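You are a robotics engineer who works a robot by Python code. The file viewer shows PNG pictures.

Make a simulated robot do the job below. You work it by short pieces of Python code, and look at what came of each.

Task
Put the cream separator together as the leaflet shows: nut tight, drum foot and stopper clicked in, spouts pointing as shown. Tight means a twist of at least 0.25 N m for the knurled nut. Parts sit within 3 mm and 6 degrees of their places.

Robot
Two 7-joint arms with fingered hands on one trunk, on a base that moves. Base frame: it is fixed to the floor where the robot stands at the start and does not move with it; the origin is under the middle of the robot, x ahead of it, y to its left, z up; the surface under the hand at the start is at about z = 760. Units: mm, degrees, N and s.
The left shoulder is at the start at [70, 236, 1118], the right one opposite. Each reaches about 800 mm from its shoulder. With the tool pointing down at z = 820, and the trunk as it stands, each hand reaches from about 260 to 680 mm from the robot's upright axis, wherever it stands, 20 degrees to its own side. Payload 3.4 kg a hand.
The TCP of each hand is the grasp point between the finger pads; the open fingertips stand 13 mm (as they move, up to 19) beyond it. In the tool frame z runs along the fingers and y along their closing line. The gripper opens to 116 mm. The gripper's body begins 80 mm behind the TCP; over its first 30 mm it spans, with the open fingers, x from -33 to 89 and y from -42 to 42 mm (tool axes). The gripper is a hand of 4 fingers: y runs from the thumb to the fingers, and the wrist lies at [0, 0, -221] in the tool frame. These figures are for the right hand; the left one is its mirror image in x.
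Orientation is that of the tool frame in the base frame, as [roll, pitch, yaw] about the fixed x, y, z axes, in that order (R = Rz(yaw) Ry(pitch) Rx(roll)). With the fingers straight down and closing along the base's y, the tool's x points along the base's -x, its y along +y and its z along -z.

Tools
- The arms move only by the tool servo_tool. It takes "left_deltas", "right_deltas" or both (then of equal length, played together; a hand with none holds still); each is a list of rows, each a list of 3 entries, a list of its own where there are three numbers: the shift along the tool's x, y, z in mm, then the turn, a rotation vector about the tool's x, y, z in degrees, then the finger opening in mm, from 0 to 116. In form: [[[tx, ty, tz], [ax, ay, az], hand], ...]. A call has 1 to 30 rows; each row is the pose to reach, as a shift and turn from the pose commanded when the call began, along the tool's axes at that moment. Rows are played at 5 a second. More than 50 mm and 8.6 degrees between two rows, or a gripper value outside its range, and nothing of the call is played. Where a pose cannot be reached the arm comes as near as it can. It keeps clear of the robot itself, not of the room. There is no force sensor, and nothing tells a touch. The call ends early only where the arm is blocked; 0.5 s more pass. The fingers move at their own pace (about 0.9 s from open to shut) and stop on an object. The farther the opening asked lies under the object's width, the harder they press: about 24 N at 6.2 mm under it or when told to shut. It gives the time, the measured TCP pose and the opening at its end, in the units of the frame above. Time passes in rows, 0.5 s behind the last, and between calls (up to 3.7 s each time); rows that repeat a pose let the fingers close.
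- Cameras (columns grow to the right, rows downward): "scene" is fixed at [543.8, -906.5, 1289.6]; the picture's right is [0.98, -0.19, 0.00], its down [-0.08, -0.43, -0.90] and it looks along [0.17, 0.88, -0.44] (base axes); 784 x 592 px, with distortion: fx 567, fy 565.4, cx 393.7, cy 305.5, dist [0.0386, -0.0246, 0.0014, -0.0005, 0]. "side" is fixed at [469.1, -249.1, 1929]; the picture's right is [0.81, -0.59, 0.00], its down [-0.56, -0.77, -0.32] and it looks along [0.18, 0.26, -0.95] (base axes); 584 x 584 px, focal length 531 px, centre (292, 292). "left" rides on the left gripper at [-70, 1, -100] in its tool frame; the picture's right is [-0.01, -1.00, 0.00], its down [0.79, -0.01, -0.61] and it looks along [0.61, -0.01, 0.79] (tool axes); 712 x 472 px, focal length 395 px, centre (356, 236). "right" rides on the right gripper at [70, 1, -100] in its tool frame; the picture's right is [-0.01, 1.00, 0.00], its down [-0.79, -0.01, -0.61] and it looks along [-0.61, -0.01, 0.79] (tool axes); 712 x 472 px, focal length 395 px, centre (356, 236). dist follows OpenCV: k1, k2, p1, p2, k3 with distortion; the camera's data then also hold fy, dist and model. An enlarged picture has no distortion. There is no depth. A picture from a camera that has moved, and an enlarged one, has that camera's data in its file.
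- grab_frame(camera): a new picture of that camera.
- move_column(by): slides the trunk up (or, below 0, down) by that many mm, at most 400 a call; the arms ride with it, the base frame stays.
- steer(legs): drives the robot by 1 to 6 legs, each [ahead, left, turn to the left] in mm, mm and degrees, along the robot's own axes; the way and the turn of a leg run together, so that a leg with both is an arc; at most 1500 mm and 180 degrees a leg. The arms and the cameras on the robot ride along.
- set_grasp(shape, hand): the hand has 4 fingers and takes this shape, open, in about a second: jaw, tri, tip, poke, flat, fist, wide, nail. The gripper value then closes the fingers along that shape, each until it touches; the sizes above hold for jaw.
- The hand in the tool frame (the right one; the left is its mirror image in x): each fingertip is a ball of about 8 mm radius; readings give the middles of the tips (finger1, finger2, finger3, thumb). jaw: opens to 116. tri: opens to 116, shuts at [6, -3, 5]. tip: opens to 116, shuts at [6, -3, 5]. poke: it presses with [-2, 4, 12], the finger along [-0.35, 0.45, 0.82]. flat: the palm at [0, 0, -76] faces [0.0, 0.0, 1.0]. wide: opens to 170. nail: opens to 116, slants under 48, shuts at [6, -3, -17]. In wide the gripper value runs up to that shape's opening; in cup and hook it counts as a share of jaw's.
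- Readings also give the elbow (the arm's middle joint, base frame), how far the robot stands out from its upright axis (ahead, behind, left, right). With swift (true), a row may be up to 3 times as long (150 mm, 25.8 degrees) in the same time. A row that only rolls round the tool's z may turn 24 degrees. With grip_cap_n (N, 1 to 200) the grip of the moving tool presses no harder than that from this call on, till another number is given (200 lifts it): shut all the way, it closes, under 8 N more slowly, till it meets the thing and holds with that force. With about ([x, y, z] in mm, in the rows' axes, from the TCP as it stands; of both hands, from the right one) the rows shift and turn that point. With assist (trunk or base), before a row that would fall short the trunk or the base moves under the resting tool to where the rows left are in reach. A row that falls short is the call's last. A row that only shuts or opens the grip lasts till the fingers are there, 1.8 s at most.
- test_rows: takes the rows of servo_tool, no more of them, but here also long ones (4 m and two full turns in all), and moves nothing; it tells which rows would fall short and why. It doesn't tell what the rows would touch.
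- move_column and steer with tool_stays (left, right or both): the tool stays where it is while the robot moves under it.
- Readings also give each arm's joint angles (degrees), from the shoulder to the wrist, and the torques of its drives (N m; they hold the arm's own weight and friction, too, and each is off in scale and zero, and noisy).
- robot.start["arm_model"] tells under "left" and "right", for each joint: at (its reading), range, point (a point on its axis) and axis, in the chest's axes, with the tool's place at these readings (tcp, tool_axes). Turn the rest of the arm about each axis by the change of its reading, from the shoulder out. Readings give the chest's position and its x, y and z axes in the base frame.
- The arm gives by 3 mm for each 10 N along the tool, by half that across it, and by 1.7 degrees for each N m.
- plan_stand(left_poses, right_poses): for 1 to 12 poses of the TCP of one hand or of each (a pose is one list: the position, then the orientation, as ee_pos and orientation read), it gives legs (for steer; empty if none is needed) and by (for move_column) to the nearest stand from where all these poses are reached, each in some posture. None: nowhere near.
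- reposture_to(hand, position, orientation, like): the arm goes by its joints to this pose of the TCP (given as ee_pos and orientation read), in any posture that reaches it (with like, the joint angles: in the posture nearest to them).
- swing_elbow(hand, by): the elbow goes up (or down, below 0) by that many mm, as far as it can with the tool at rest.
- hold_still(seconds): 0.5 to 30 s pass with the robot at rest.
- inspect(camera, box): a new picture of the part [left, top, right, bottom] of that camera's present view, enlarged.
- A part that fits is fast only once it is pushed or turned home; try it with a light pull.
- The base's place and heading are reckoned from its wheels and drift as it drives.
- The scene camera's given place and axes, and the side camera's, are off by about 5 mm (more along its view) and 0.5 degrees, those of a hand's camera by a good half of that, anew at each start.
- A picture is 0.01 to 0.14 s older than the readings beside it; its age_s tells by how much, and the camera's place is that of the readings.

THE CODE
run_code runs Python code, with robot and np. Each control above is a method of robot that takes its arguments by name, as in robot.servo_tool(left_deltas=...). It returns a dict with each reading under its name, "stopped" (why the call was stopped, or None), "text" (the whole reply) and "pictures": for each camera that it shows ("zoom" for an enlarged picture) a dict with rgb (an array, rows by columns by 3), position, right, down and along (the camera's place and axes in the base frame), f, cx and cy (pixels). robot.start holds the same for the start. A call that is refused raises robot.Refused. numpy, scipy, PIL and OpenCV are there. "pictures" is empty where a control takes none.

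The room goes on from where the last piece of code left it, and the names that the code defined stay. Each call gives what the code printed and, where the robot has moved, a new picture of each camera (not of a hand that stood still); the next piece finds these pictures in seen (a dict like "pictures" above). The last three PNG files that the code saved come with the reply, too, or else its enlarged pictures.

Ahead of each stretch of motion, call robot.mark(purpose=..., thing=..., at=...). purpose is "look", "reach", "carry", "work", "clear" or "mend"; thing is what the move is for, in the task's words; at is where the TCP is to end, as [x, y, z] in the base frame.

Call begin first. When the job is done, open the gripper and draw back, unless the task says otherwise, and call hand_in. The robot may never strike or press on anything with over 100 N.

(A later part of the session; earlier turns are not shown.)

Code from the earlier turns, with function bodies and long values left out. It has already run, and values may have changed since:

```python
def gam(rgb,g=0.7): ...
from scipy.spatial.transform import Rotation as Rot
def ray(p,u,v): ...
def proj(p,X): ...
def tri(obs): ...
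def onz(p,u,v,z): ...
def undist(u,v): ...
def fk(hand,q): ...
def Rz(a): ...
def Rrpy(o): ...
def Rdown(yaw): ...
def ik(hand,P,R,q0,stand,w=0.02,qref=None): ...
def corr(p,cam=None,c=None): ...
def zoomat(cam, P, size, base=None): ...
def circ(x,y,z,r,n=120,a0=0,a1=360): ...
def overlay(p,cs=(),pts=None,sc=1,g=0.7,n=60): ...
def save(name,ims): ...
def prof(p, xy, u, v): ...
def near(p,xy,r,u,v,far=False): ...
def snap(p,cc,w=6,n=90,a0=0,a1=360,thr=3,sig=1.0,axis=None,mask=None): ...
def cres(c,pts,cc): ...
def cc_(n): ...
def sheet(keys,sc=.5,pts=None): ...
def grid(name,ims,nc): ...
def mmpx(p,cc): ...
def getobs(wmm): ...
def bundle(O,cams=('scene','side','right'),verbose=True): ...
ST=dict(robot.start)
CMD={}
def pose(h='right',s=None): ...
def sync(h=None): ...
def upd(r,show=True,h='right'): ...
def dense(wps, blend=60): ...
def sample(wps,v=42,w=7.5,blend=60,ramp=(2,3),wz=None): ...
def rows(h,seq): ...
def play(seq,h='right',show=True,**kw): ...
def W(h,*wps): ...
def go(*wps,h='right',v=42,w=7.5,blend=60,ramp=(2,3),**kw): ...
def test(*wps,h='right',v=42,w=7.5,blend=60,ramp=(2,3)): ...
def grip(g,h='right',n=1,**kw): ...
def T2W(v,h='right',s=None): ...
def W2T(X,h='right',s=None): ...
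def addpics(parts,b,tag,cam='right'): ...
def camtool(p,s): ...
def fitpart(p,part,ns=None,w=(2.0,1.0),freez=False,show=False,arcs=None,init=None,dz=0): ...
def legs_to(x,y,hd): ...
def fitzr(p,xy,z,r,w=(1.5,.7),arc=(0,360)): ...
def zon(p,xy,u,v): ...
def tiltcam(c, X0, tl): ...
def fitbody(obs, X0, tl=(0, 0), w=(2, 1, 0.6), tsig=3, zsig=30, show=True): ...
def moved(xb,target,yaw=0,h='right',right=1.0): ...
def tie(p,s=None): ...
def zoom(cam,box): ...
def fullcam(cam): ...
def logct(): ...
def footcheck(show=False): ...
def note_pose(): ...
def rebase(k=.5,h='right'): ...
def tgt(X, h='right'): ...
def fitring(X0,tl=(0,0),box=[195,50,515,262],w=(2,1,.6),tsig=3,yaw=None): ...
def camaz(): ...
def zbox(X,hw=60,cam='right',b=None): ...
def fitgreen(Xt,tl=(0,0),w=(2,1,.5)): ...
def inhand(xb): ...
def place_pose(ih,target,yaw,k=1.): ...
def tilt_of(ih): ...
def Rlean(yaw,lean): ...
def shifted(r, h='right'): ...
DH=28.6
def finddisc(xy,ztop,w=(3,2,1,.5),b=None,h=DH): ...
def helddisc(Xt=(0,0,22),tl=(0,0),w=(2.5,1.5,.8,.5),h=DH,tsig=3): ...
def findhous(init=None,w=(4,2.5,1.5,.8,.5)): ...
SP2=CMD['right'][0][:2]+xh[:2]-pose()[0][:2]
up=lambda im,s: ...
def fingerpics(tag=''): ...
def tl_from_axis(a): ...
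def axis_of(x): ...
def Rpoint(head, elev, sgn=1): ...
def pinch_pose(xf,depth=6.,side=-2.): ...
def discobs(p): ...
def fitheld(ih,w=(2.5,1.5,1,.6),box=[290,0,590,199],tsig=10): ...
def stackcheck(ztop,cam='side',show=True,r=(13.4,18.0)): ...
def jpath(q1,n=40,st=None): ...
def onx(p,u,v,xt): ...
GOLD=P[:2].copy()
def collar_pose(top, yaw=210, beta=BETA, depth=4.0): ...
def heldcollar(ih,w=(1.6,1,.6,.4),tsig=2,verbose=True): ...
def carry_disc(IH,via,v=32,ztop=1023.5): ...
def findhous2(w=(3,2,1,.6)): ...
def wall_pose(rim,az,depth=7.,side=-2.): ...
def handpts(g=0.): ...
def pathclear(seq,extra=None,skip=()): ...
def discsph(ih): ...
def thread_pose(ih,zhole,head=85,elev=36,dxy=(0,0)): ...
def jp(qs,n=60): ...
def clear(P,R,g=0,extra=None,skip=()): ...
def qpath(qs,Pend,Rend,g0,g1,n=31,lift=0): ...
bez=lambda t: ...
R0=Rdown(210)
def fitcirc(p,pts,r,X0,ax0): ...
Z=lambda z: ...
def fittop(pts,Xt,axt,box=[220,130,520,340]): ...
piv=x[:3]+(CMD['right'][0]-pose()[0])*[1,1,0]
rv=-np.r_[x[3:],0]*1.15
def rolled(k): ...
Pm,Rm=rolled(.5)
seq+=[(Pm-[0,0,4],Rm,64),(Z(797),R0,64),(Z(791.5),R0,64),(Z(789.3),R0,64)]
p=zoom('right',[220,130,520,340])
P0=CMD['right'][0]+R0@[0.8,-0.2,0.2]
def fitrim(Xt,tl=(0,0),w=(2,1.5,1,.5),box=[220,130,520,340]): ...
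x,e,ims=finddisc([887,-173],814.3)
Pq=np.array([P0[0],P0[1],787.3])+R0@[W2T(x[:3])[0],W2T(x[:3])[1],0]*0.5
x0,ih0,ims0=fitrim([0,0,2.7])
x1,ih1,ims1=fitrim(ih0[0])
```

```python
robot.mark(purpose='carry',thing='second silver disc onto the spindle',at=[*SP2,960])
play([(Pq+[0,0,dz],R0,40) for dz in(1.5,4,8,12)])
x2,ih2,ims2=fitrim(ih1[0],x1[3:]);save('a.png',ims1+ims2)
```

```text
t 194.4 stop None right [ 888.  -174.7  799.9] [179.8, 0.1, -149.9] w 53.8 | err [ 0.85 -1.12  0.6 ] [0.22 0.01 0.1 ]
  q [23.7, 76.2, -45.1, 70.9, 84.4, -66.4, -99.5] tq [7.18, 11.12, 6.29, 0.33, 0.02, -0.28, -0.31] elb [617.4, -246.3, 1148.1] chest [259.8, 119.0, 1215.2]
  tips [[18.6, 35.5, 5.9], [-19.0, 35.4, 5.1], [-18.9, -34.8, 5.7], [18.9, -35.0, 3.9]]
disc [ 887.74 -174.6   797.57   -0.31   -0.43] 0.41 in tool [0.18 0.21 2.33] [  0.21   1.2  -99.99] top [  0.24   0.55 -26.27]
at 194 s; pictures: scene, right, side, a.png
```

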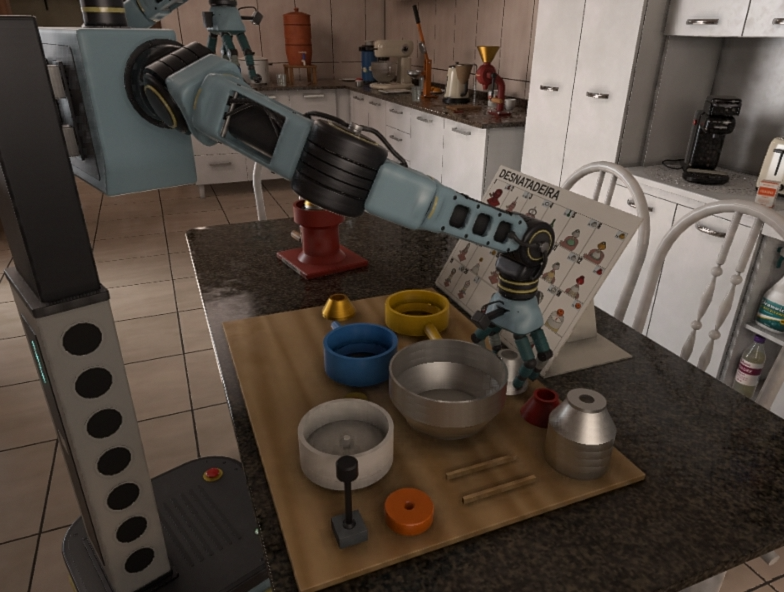

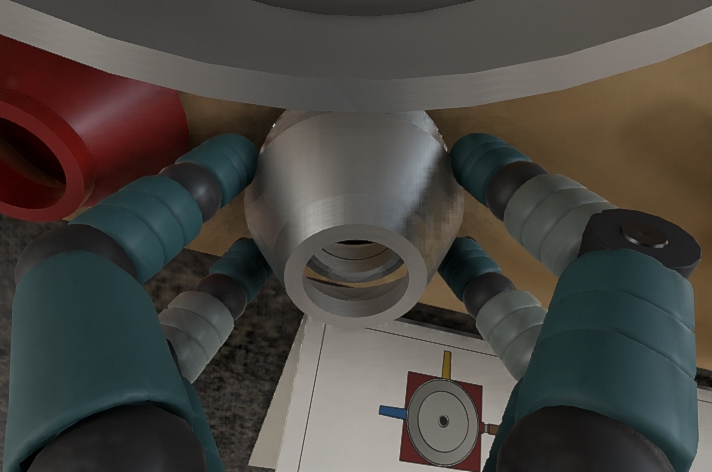

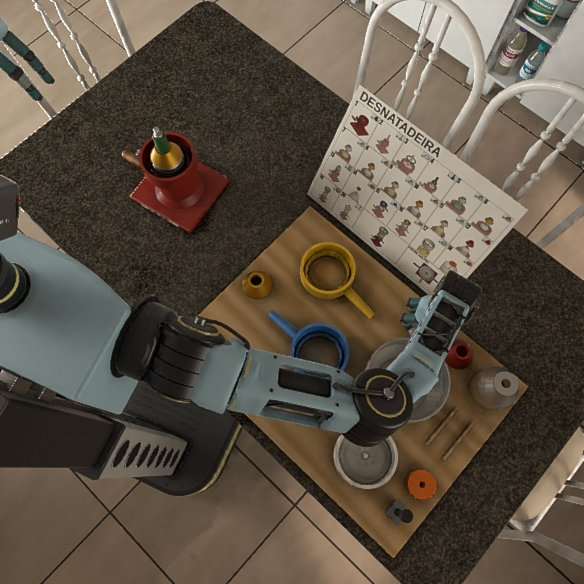

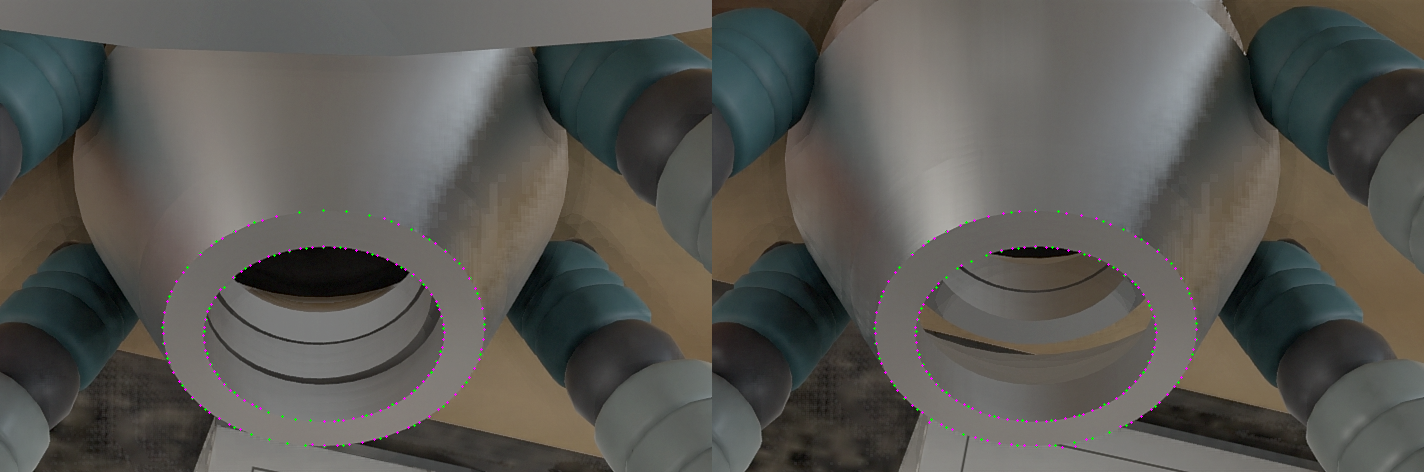

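```python
wp=[(Pq+[0,0,70],R0,40),([850,-85,862],R0,40)]
seq=sample(W('right',*wp),20,7.5,30,(3,3));print(len(seq),pathclear([(s[0],s[1],54) for s in seq],skip=('sil',)))
play(seq)
x3,ih3,ims3=fitrim(ih2[0],x2[3:]);save('a.png',ims2+ims3)
```

```text
11 {'table': (17.8, 0), 'bowl': (28.8, 0), 'red': (6.9, 0)}
t 197.0 stop None right [850.  -86.  862.7] [179.9, 0.1, -149.9] w 53.6 | err [ 0.  -1.   0.7] [ 0.14 -0.04  0.1 ]
  q [25.3, 82.3, -42.5, 95.3, 81.2, -73.8, -78.5] tq [6.95, 8.4, 6.91, 0.21, 0.08, -0.18, -0.26] elb [611.1, -257.9, 1173.9] chest [259.8, 119.3, 1215.2]
  tips [[18.6, 35.5, 5.9], [-19.0, 35.4, 5.1], [-18.9, -34.8, 5.7], [18.9, -35.0, 3.9]]
disc [849.76 -85.94 860.41  -0.43  -0.54] 0.43 in tool [0.19 0.17 2.29] [  0.27   1.3  -99.99] top [  0.26   0.54 -26.31]
at 197 s; pictures: scene, right, side, a.png
```

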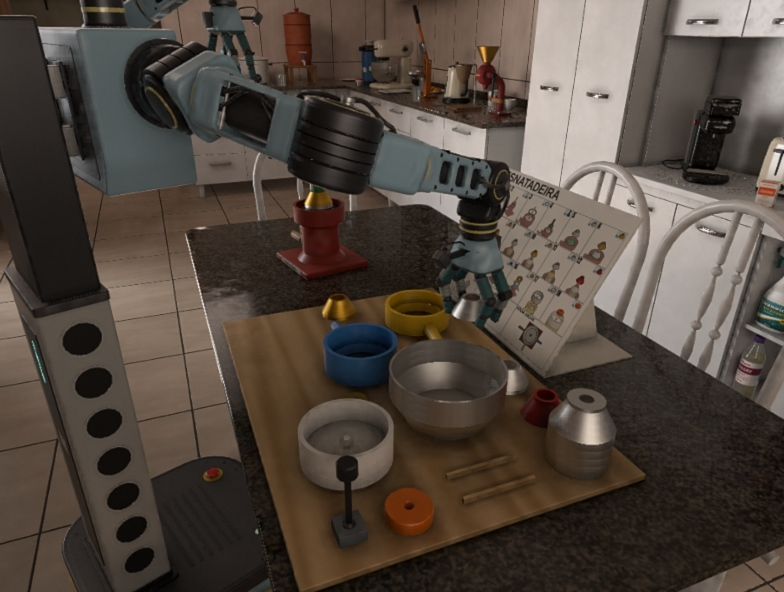

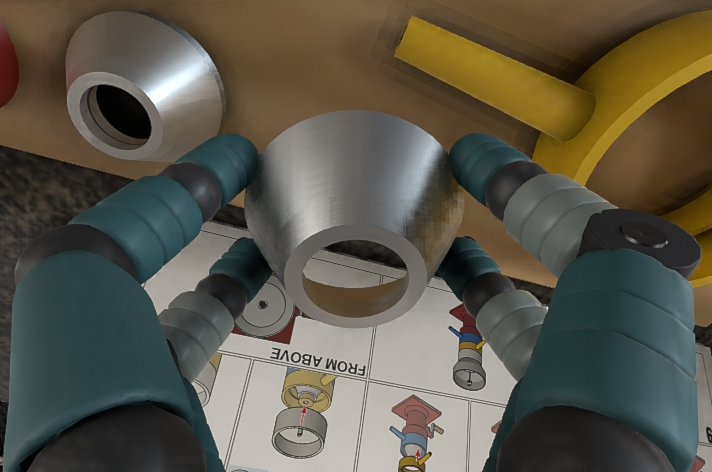

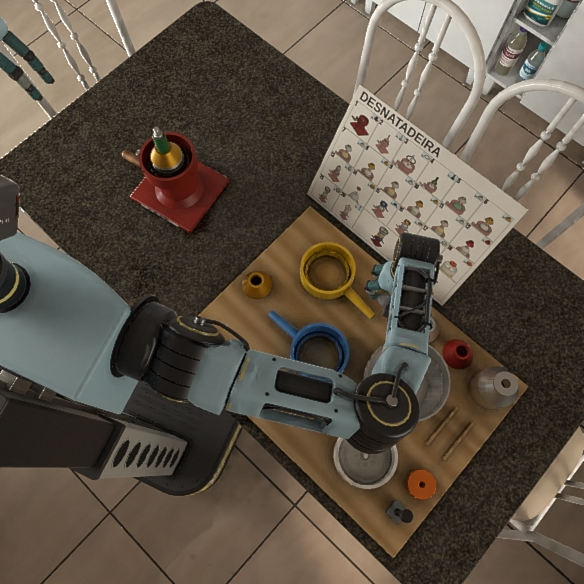

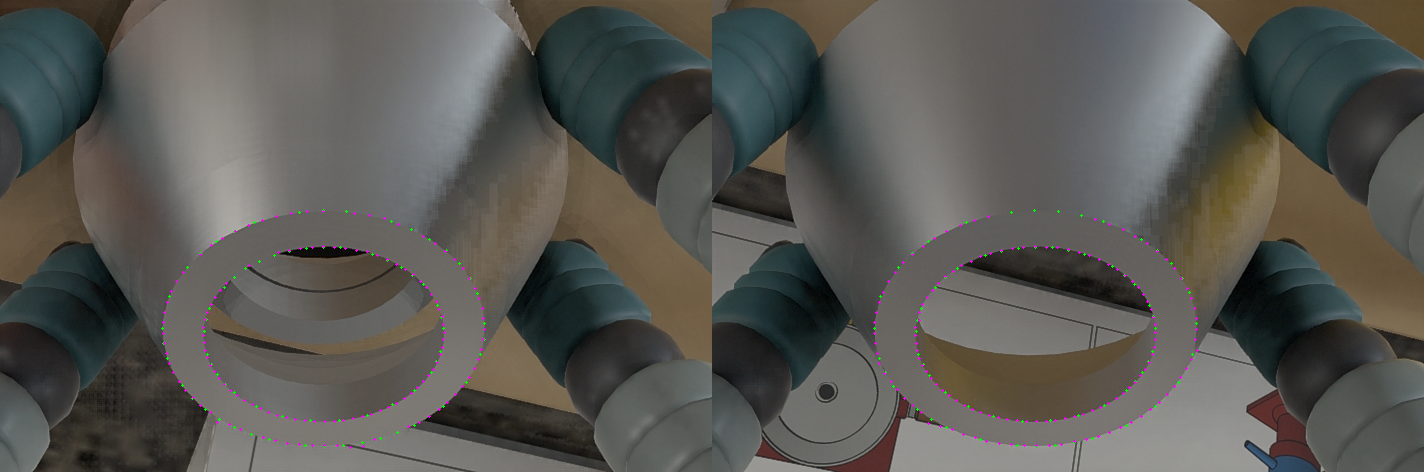

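```python
Pe,Re=place_pose(ih3,[*SP2,1016],210)
wp=[([715,235,905],R0,40),(Pe+[14,-40,22],Re,40),(Pe+[0,0,16],Re,40),(Pe,Re,40)]
seq=sample(W('right',*wp),25,7.5,[90,30,8],(3,4));print(len(seq),pathclear([(s[0],s[1],54) for s in seq],discsph(ih3)))
play(seq)
x4,ih4,ims4=fitrim(ih3[0],tl_from_axis(pose()[1]@ih3[1])); h=findhous(); save('a.png',ims4)
```

```text
29 {'spin': (8.9, 23), 'yel': (36.6, 3)}
t 204.1 stop None right [ 629.   446.9 1018.4] [179.3, -0.1, -150.0] w 53.2 | err [0.18 0.47 0.11] [-0.01 -0.07 -0.  ]
  q [83.8, -7.2, -75.4, 60.7, 77.3, -99.5, -23.4] tq [13.59, -0.9, 6.26, 1.37, 0.08, -0.2, -0.35] elb [632.0, 140.3, 1191.8] chest [258.8, 121.6, 1216.3]
  tips [[18.6, 35.5, 5.9], [-19.0, 35.4, 5.1], [-18.9, -34.8, 5.7], [18.9, -35.0, 3.9]]
disc [ 628.77  446.97 1016.22   -0.16   -0.19] 0.36 in tool [0.16 0.15 2.18] [  0.33   1.63 -99.99] top [  0.25   0.62 -26.41]
housing [628.85 446.23   0.83  -0.    -0.  ] 0.24
at 204 s; pictures: scene, right, side, a.png
```

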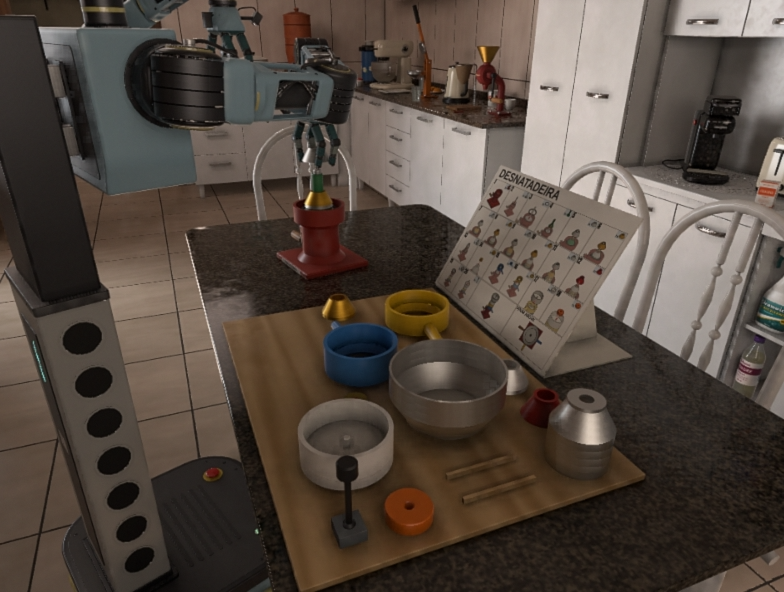

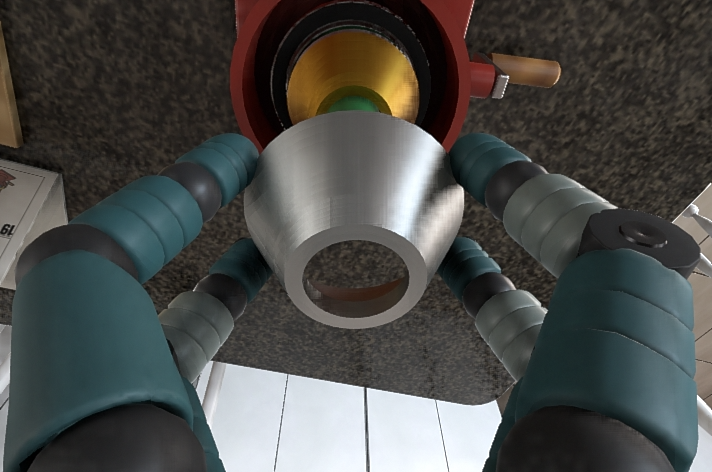

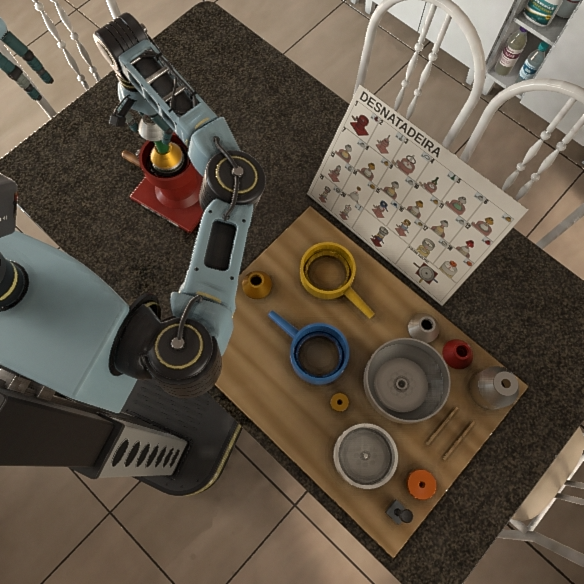

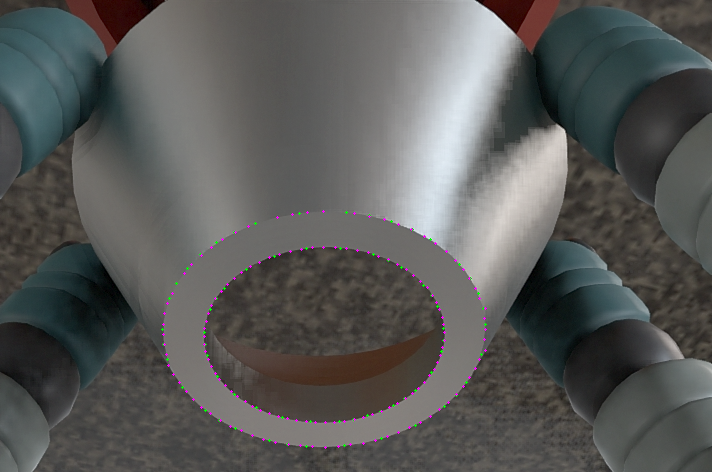

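```python
Pc=CMD['right'][0]+np.r_[h[0][:2]-x4[:2],0];Rc=CMD['right'][1]
zs=[1008,994,980,970,964,960,955,950,946]
play([(np.array([Pc[0],Pc[1],z+2.2]),Rc,40) for z in zs])
x5,ih5,ims5=fitrim(ih4[0],x4[3:]);save('a.png',ims5)
```

```text
t 206.4 stop None right [629.2 444.9 948. ] [179.3, -0.2, -150.0] w 53.2 | err [ 0.3  -0.78 -0.2 ] [-0.06  0.02 -0.  ]
  q [76.7, -6.5, -79.3, 60.5, 72.8, -93.1, -24.2] tq [13.02, -2.06, 5.73, 1.39, -0.05, -0.2, -0.24] elb [631.0, 137.9, 1161.7] chest [258.7, 121.7, 1216.3]
  tips [[18.6, 35.5, 5.9], [-19.0, 35.4, 5.1], [-18.9, -34.8, 5.7], [18.9, -35.0, 3.9]]
disc [629.03 445.15 945.76   0.02  -0.2 ] 0.5 in tool [0.01 0.28 2.25] [  0.67   1.36 -99.99] top [  0.2    0.66 -26.35]
at 206 s; pictures: scene, right, side, a.png
```

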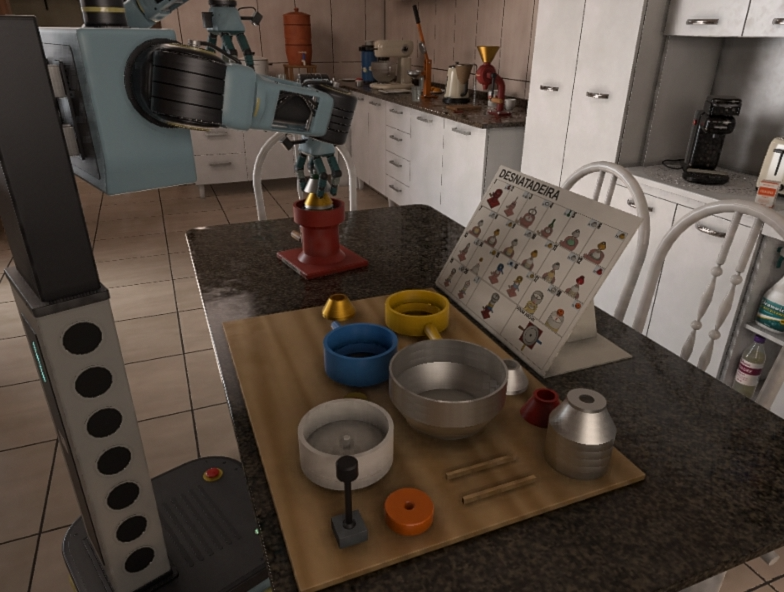

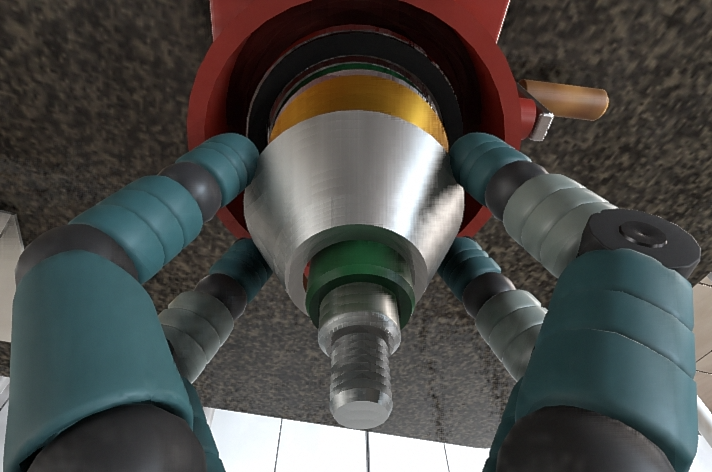

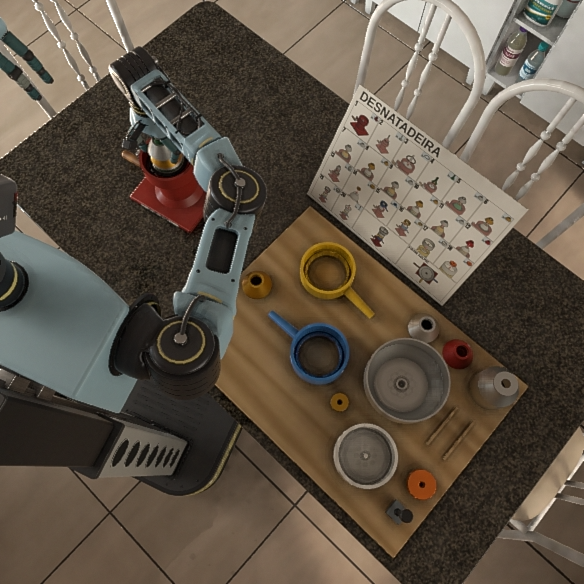

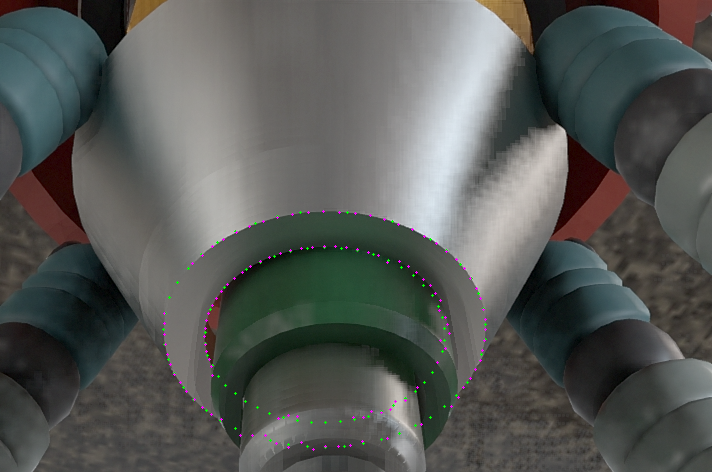

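```python
def hook_pose(top,Ri,d,beta,g,yaw=210):
    R0=Rdown(yaw);e=R0[:,1];b=np.radians(beta);z=np.array([0,0,1.])
    R=np.c_[R0[:,0],e*np.cos(b)+z*np.sin(b),e*np.sin(b)-z*np.cos(b)]
    return np.array(top,float)+Ri*e-d*z-R@np.array([19,-(g/2+8),4.9]),R
Pc,Rc=CMD['right']
robot.mark(purpose='clear',thing='second silver disc',at=[Pc[0],Pc[1],1035])
GT=np.array([*GOLD[:2],807.3]);Pg,Rg=hook_pose(GT,4.4,5.5,12,8.5);Pk=Pg+[0,0,34]
seq=[(Pc,Rc,64),(Pc+[0,0,1],Rc,64)];s2=sample([(Pc+[0,0,1],Rc,64),(Pc+[0,0,90],Rc,64)],30,7.5,0,(1,0))
play(seq+s2,show=False)
robot.mark(purpose='reach',thing='second gold disc',at=Pg.round(1).tolist())
seq=sample(W('right',([635,380,1045],None,50),(Pk+[0,30,60],Rg,10),(Pk,Rg,10)),40,7.5,[40,50],(1,3));print(len(seq),pathclear(seq))
play(seq)
x,e,ims=finddisc(GOLD[:2],807.3);print(x,x[2]+DH,e)
sc=fullcam('scene');a=zoomat('scene',[630.5,440.9,950],70,sc);save('a.png',ims+[gam(a['rgb'])])
```

```text
12 {'spin': (17.7, 1), 'gold': (19.5, 11)}
t 212.6 stop None right [650.8 149.2 842.3] [168.1, -0.1, -150.1] w 11.0 | err [ 0.09  0.25 -0.84] [-0.14  0.04 -0.1 ]
  q [49.6, 63.3, -78.2, 123.6, 67.5, -69.1, -29.8] tq [8.1, 2.2, 5.8, 2.15, 0.1, -0.09, -0.23] elb [658.0, -188.3, 1129.3] chest [259.9, 119.8, 1219.8]
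  tips [[19.3, 13.4, 3.5], [-18.9, 12.6, 5.4], [-18.8, -12.6, 5.0], [19.3, -13.5, 4.4]]
[640.84 127.21 778.14   0.     0.  ] 806.7420953337382 0.48
at 213 s; pictures: scene, right, side, a.png
```

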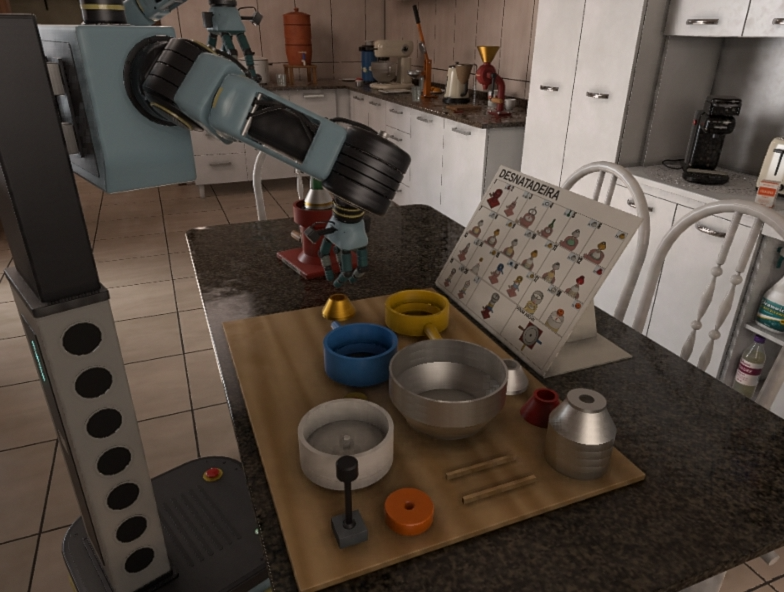

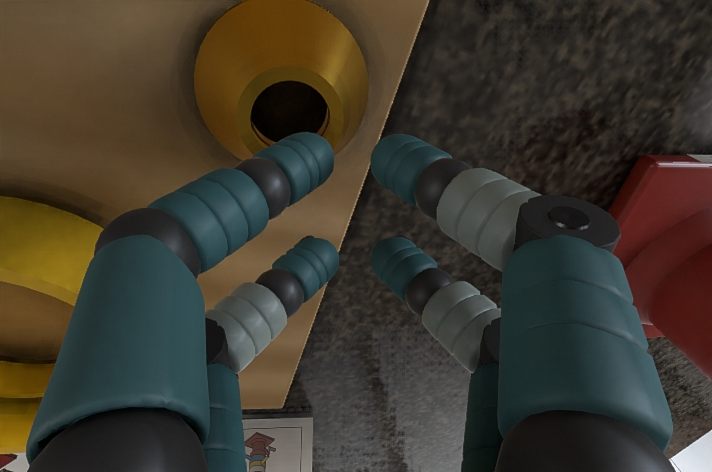

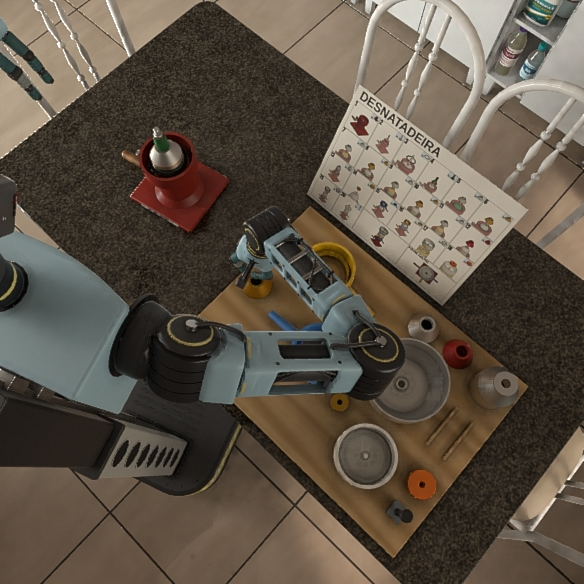

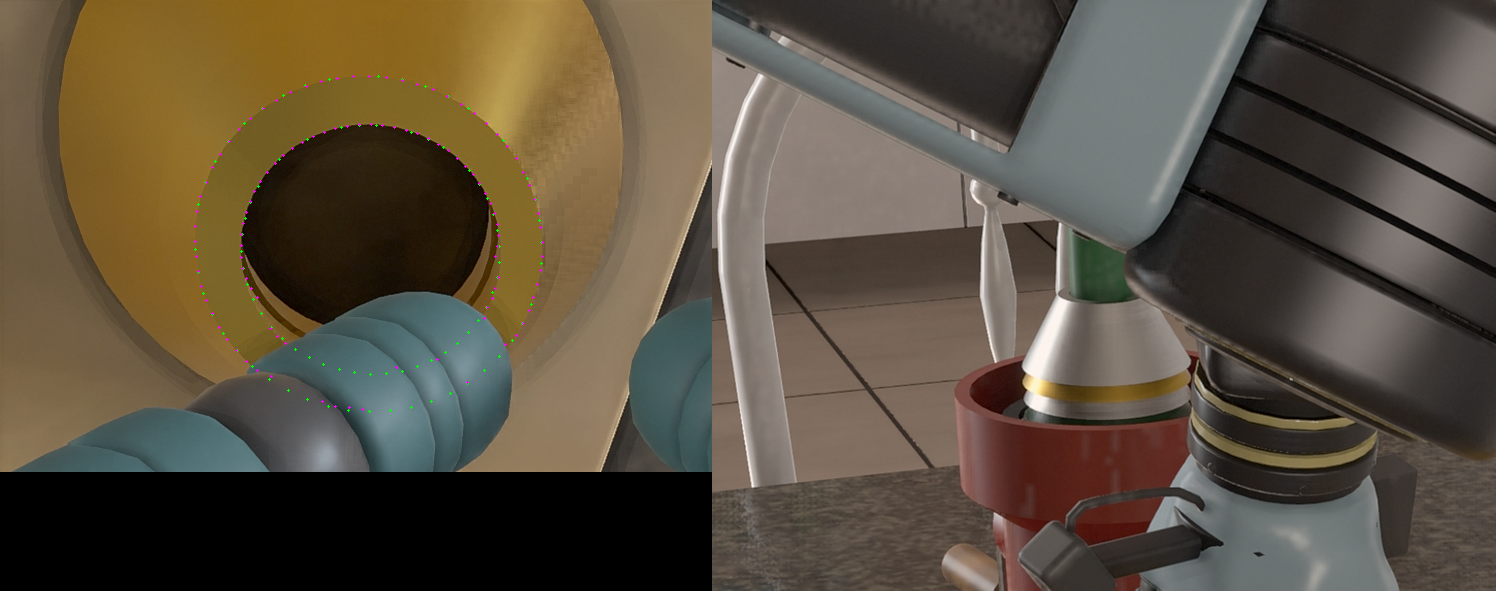

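```python
GT=x[:3]+[0,0,DH];off=CMD['right'][0]-pose()[0]
Pa,Ra=hook_pose(GT+off,4.5,5.5,12,10.8)
play([(Pa+[0,0,dz]-Rdown(210)[:,1]*dz*.1,Ra,10) for dz in(26,15,7,2,0)])
def collarfit(Xb,tl=(0,0),w=(1.6,1,.6,.4),tsig=2):
    A=camaz();p=zoom('right',[130,0,470,225])
    o=[(p,DH,18.0,(A+135,A+265)),(p,DH,13.4,(A+145,A+255)),(p,0,33.7,(A+100,A+160)),(p,0,33.7,(A+200,A+290))]
    x,e,ims=fitbody(o,Xb,tl,w=w,tsig=tsig);ih=inhand(x);a=ih[1];top=ih[0]+DH*a;out=[]
    for t in (ST['right_fingertips'][3],ST['right_fingertips'][0]):
        d=np.array(t)-top;h=d@a;out.append((round(float(np.linalg.norm(d-h*a)),1),round(float(-h),1)))
    print('disc',x,e,'top in tool',top,'beta',round(np.degrees(np.arctan2(a[1],-a[2])),1),'side',round(np.degrees(np.arcsin(a[0])),1),'thumb(R,d)',out[0],'finger',out[1]);return x,ih,ims
x1,ih1,ims=collarfit(x[:3],tsig=.1);save('a.png',up(ims[0],1.5))
```

```text
t 213.9 stop None right [648.8 150.7 809. ] [168.1, -0.1, -150.1] w 11.0 | err [-0.11 -0.12 -0.66] [-0.14  0.04 -0.1 ]
  q [48.9, 60.9, -82.3, 119.6, 64.3, -65.1, -29.9] tq [7.19, 1.79, 5.7, 1.98, 0.07, 0.11, -0.24] elb [658.3, -180.4, 1119.3] chest [259.1, 119.6, 1219.4]
  tips [[19.3, 13.4, 3.5], [-18.9, 12.6, 5.4], [-18.8, -12.6, 5.0], [19.3, -13.5, 4.4]]
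disc [640.59 126.27 777.5   -0.03   0.08] 0.3 top in tool [ 19.24 -17.33  -0.66] beta 11.9 side 0.0 thumb(R,d) (4.8, 4.2) finger (30.9, -2.3)
at 214 s; pictures: scene, right, side, a.png
```

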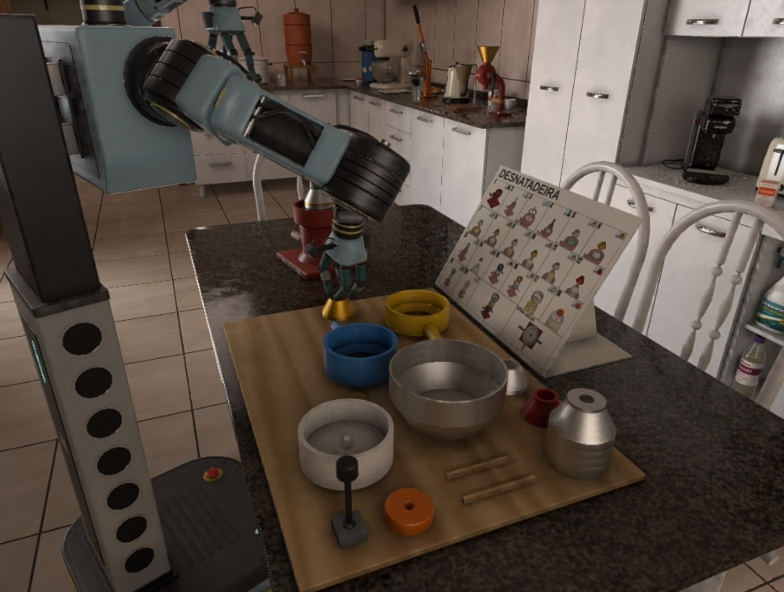

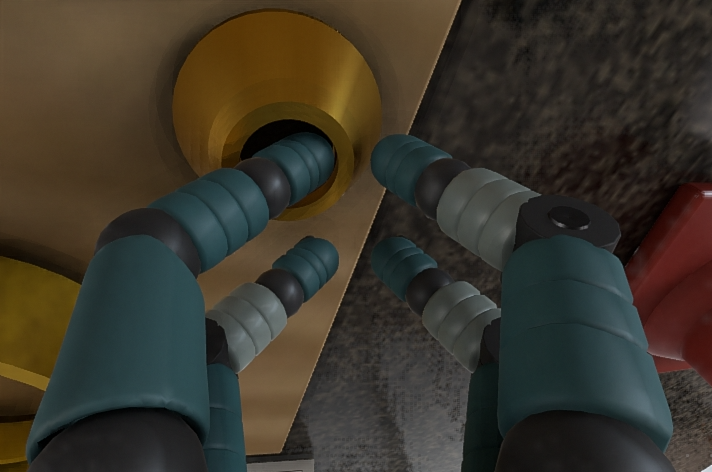

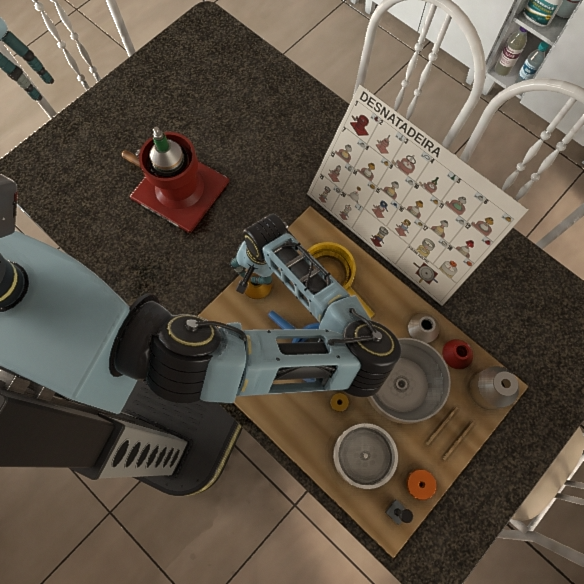

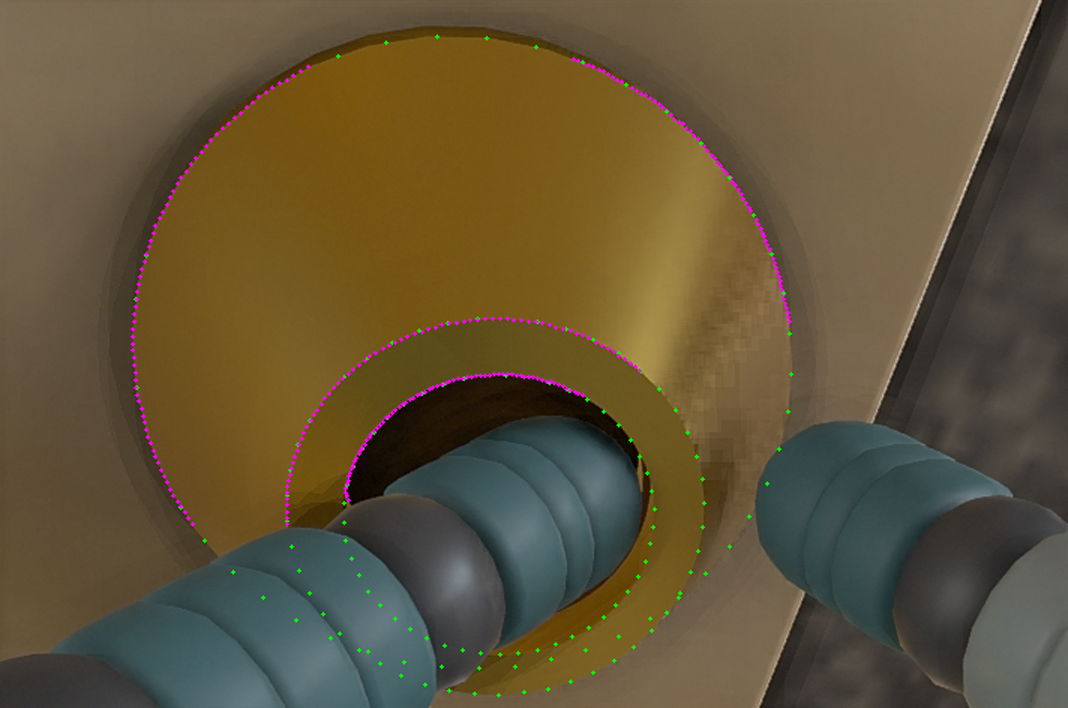

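```python
E=Rdown(210)[:,1];Pb=Pa-1.5*E
play([(Pb+[0,0,-dz],Ra,0) for dz in(1.0,1.4,1.8,2.2)],grip_cap_n=12)
x2,ih2,ims2=collarfit(x1[:3]);save('a.png',up(ims2[0],1.5))
```

```text
t 215.0 stop None right [650.6 149.3 807.3] [168.1, -0.1, -150.1] w 1.3 | err [ 0.94 -0.22 -0.16] [-0.14  0.04 -0.1 ]
  q [48.6, 60.9, -82.4, 119.3, 64.2, -64.7, -30.2] tq [7.53, 1.71, 5.66, 2.46, 0.14, -0.03, -0.24] elb [655.3, -184.7, 1117.2] chest [259.2, 119.5, 1219.4]
  tips [[19.5, 7.8, 3.9], [-18.9, 4.8, 4.7], [-19.5, -5.1, 2.7], [19.0, -7.1, 4.1]]
disc [640.87 126.15 778.17  -0.82  -0.27] 0.31 top in tool [ 19.89 -14.6   -2.49] beta 12.7 side -0.1 thumb(R,d) (8.8, 4.8) finger (23.3, 1.3)
at 215 s; pictures: scene, right, side, a.png
```

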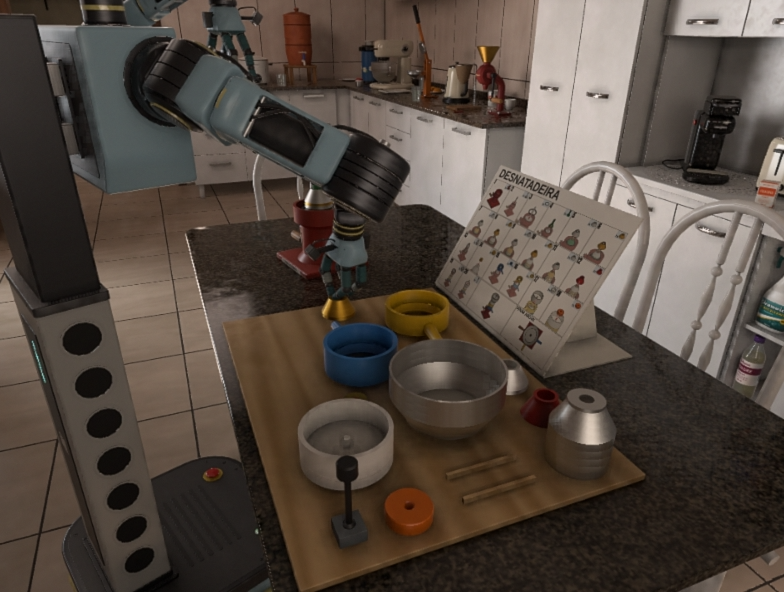

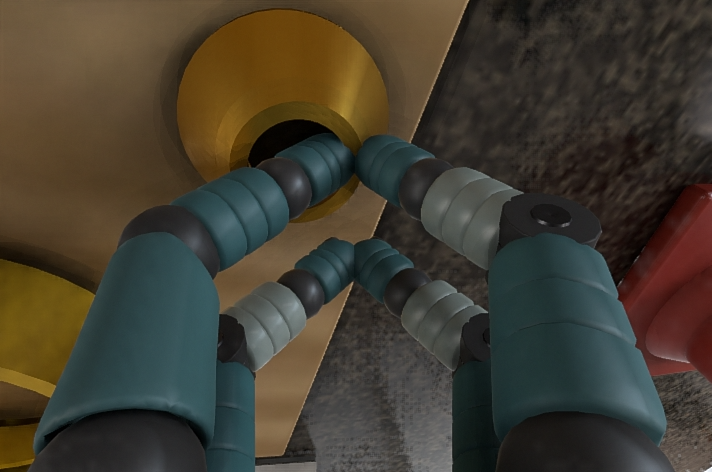

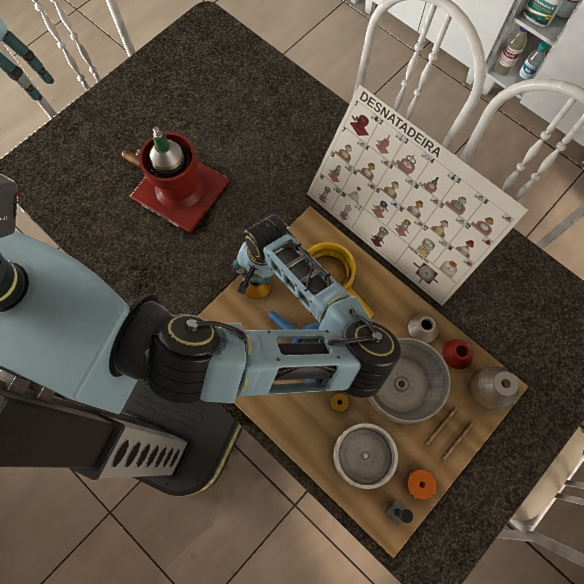

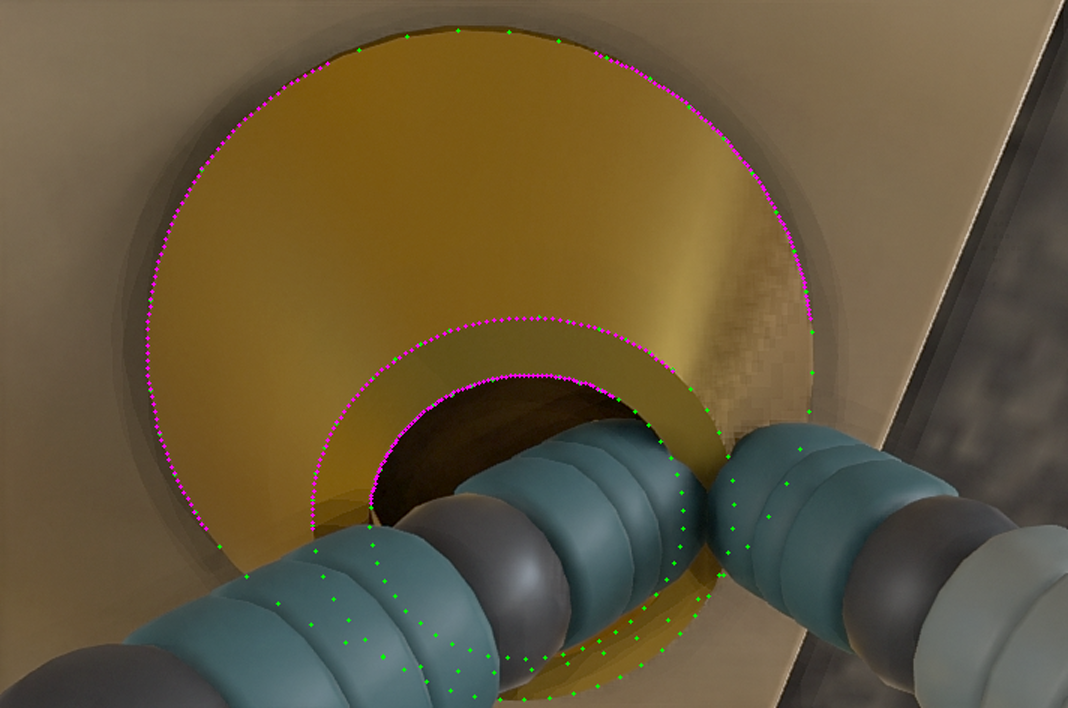

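```python
P1=CMD['right'][0].copy()
robot.mark(purpose='carry',thing='second gold disc, off its stack',at=(P1+[0,0,29]).round(1).tolist())
play([(P1+[0,0,dz],Ra,0) for dz in(1.5,4,9,16,23,27,29)])
x3,ih3,ims3=collarfit(T2W(ih2[0]),tl_from_axis(pose()[1]@ih2[1]),w=(2.5,1.6,1,.6,.4),tsig=4);save('a.png',up(ims3[0],1.5))
```

```text
t 216.8 stop None right [648.2 149.4 837. ] [168.1, 0.0, -150.1] w 0.1 | err [-1.46 -0.12  0.54] [-0.09 -0.05 -0.1 ]
  q [50.7, 62.8, -80.3, 123.1, 66.9, -68.1, -29.3] tq [8.21, 2.11, 6.19, 2.86, 0.24, -0.08, -0.24] elb [658.2, -189.1, 1127.0] chest [259.1, 119.6, 1219.4]
  tips [[19.5, 7.8, 3.9], [-18.9, 4.8, 4.7], [-19.5, -5.1, 2.7], [19.0, -7.1, 4.1]]
disc [638.18 126.67 807.15  -0.54   0.01] 0.32 top in tool [ 19.88 -14.43  -1.77] beta 12.4 side -0.3 thumb(R,d) (8.5, 4.2) finger (22.9, 0.8)
at 217 s; pictures: scene, right, side, a.png
```

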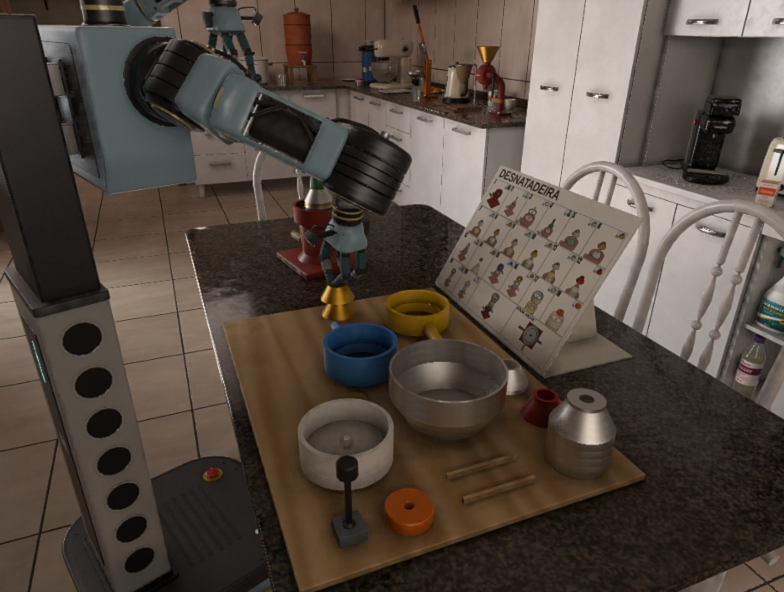

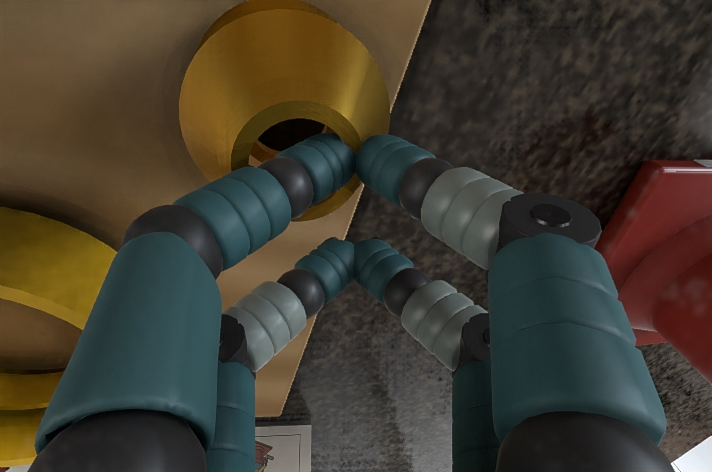

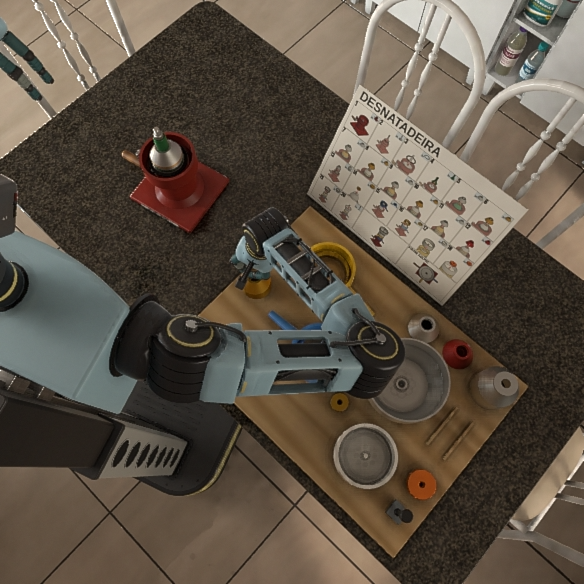

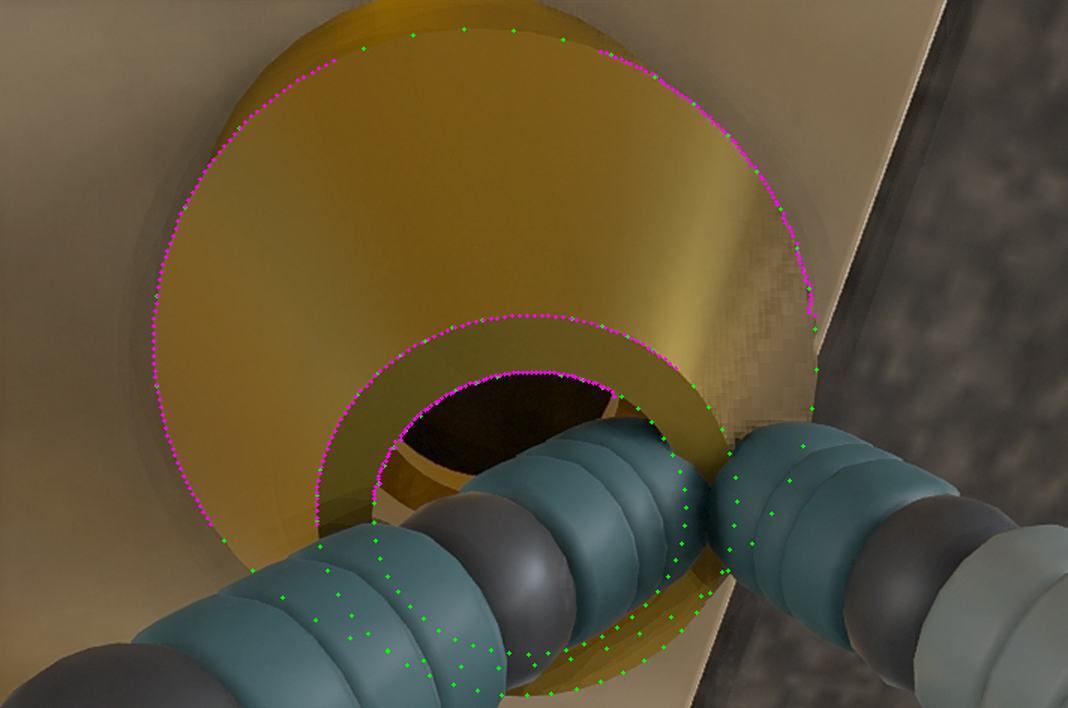

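```python
P2=CMD['right'][0].copy();P3=P2+[-8,110,0]
robot.mark(purpose='carry',thing='second gold disc onto the spindle',at=[641,468,1026])
go((P3,Ra,0),v=20,ramp=(3,3))
x4,ih4,ims4=collarfit(T2W(ih3[0]),tl_from_axis(pose()[1]@ih3[1]),w=(2.5,1.6,1,.6,.4),tsig=4);save('a.png',ims3+ims4)
```

```text
t 219.1 stop None right [641.5 259.8 837.1] [168.1, -0.1, -150.1] w 0.1 | err [-0.16  0.28  0.64] [-0.14  0.04 -0.1 ]
  q [54.6, 39.5, -79.8, 107.8, 65.0, -74.9, -23.1] tq [10.77, -0.33, 6.72, 2.33, 0.03, 0.03, -0.23] elb [679.4, -84.7, 1090.6] chest [259.9, 120.0, 1218.9]
  tips [[19.5, 7.8, 3.9], [-18.9, 4.8, 4.7], [-19.5, -5.1, 2.7], [19.0, -7.1, 4.1]]
disc [631.34 237.01 807.37  -0.62   0.03] 0.35 top in tool [ 19.99 -14.37  -1.83] beta 12.4 side -0.2 thumb(R,d) (8.4, 4.2) finger (22.9, 0.8)
at 219 s; pictures: scene, right, side, a.png
```

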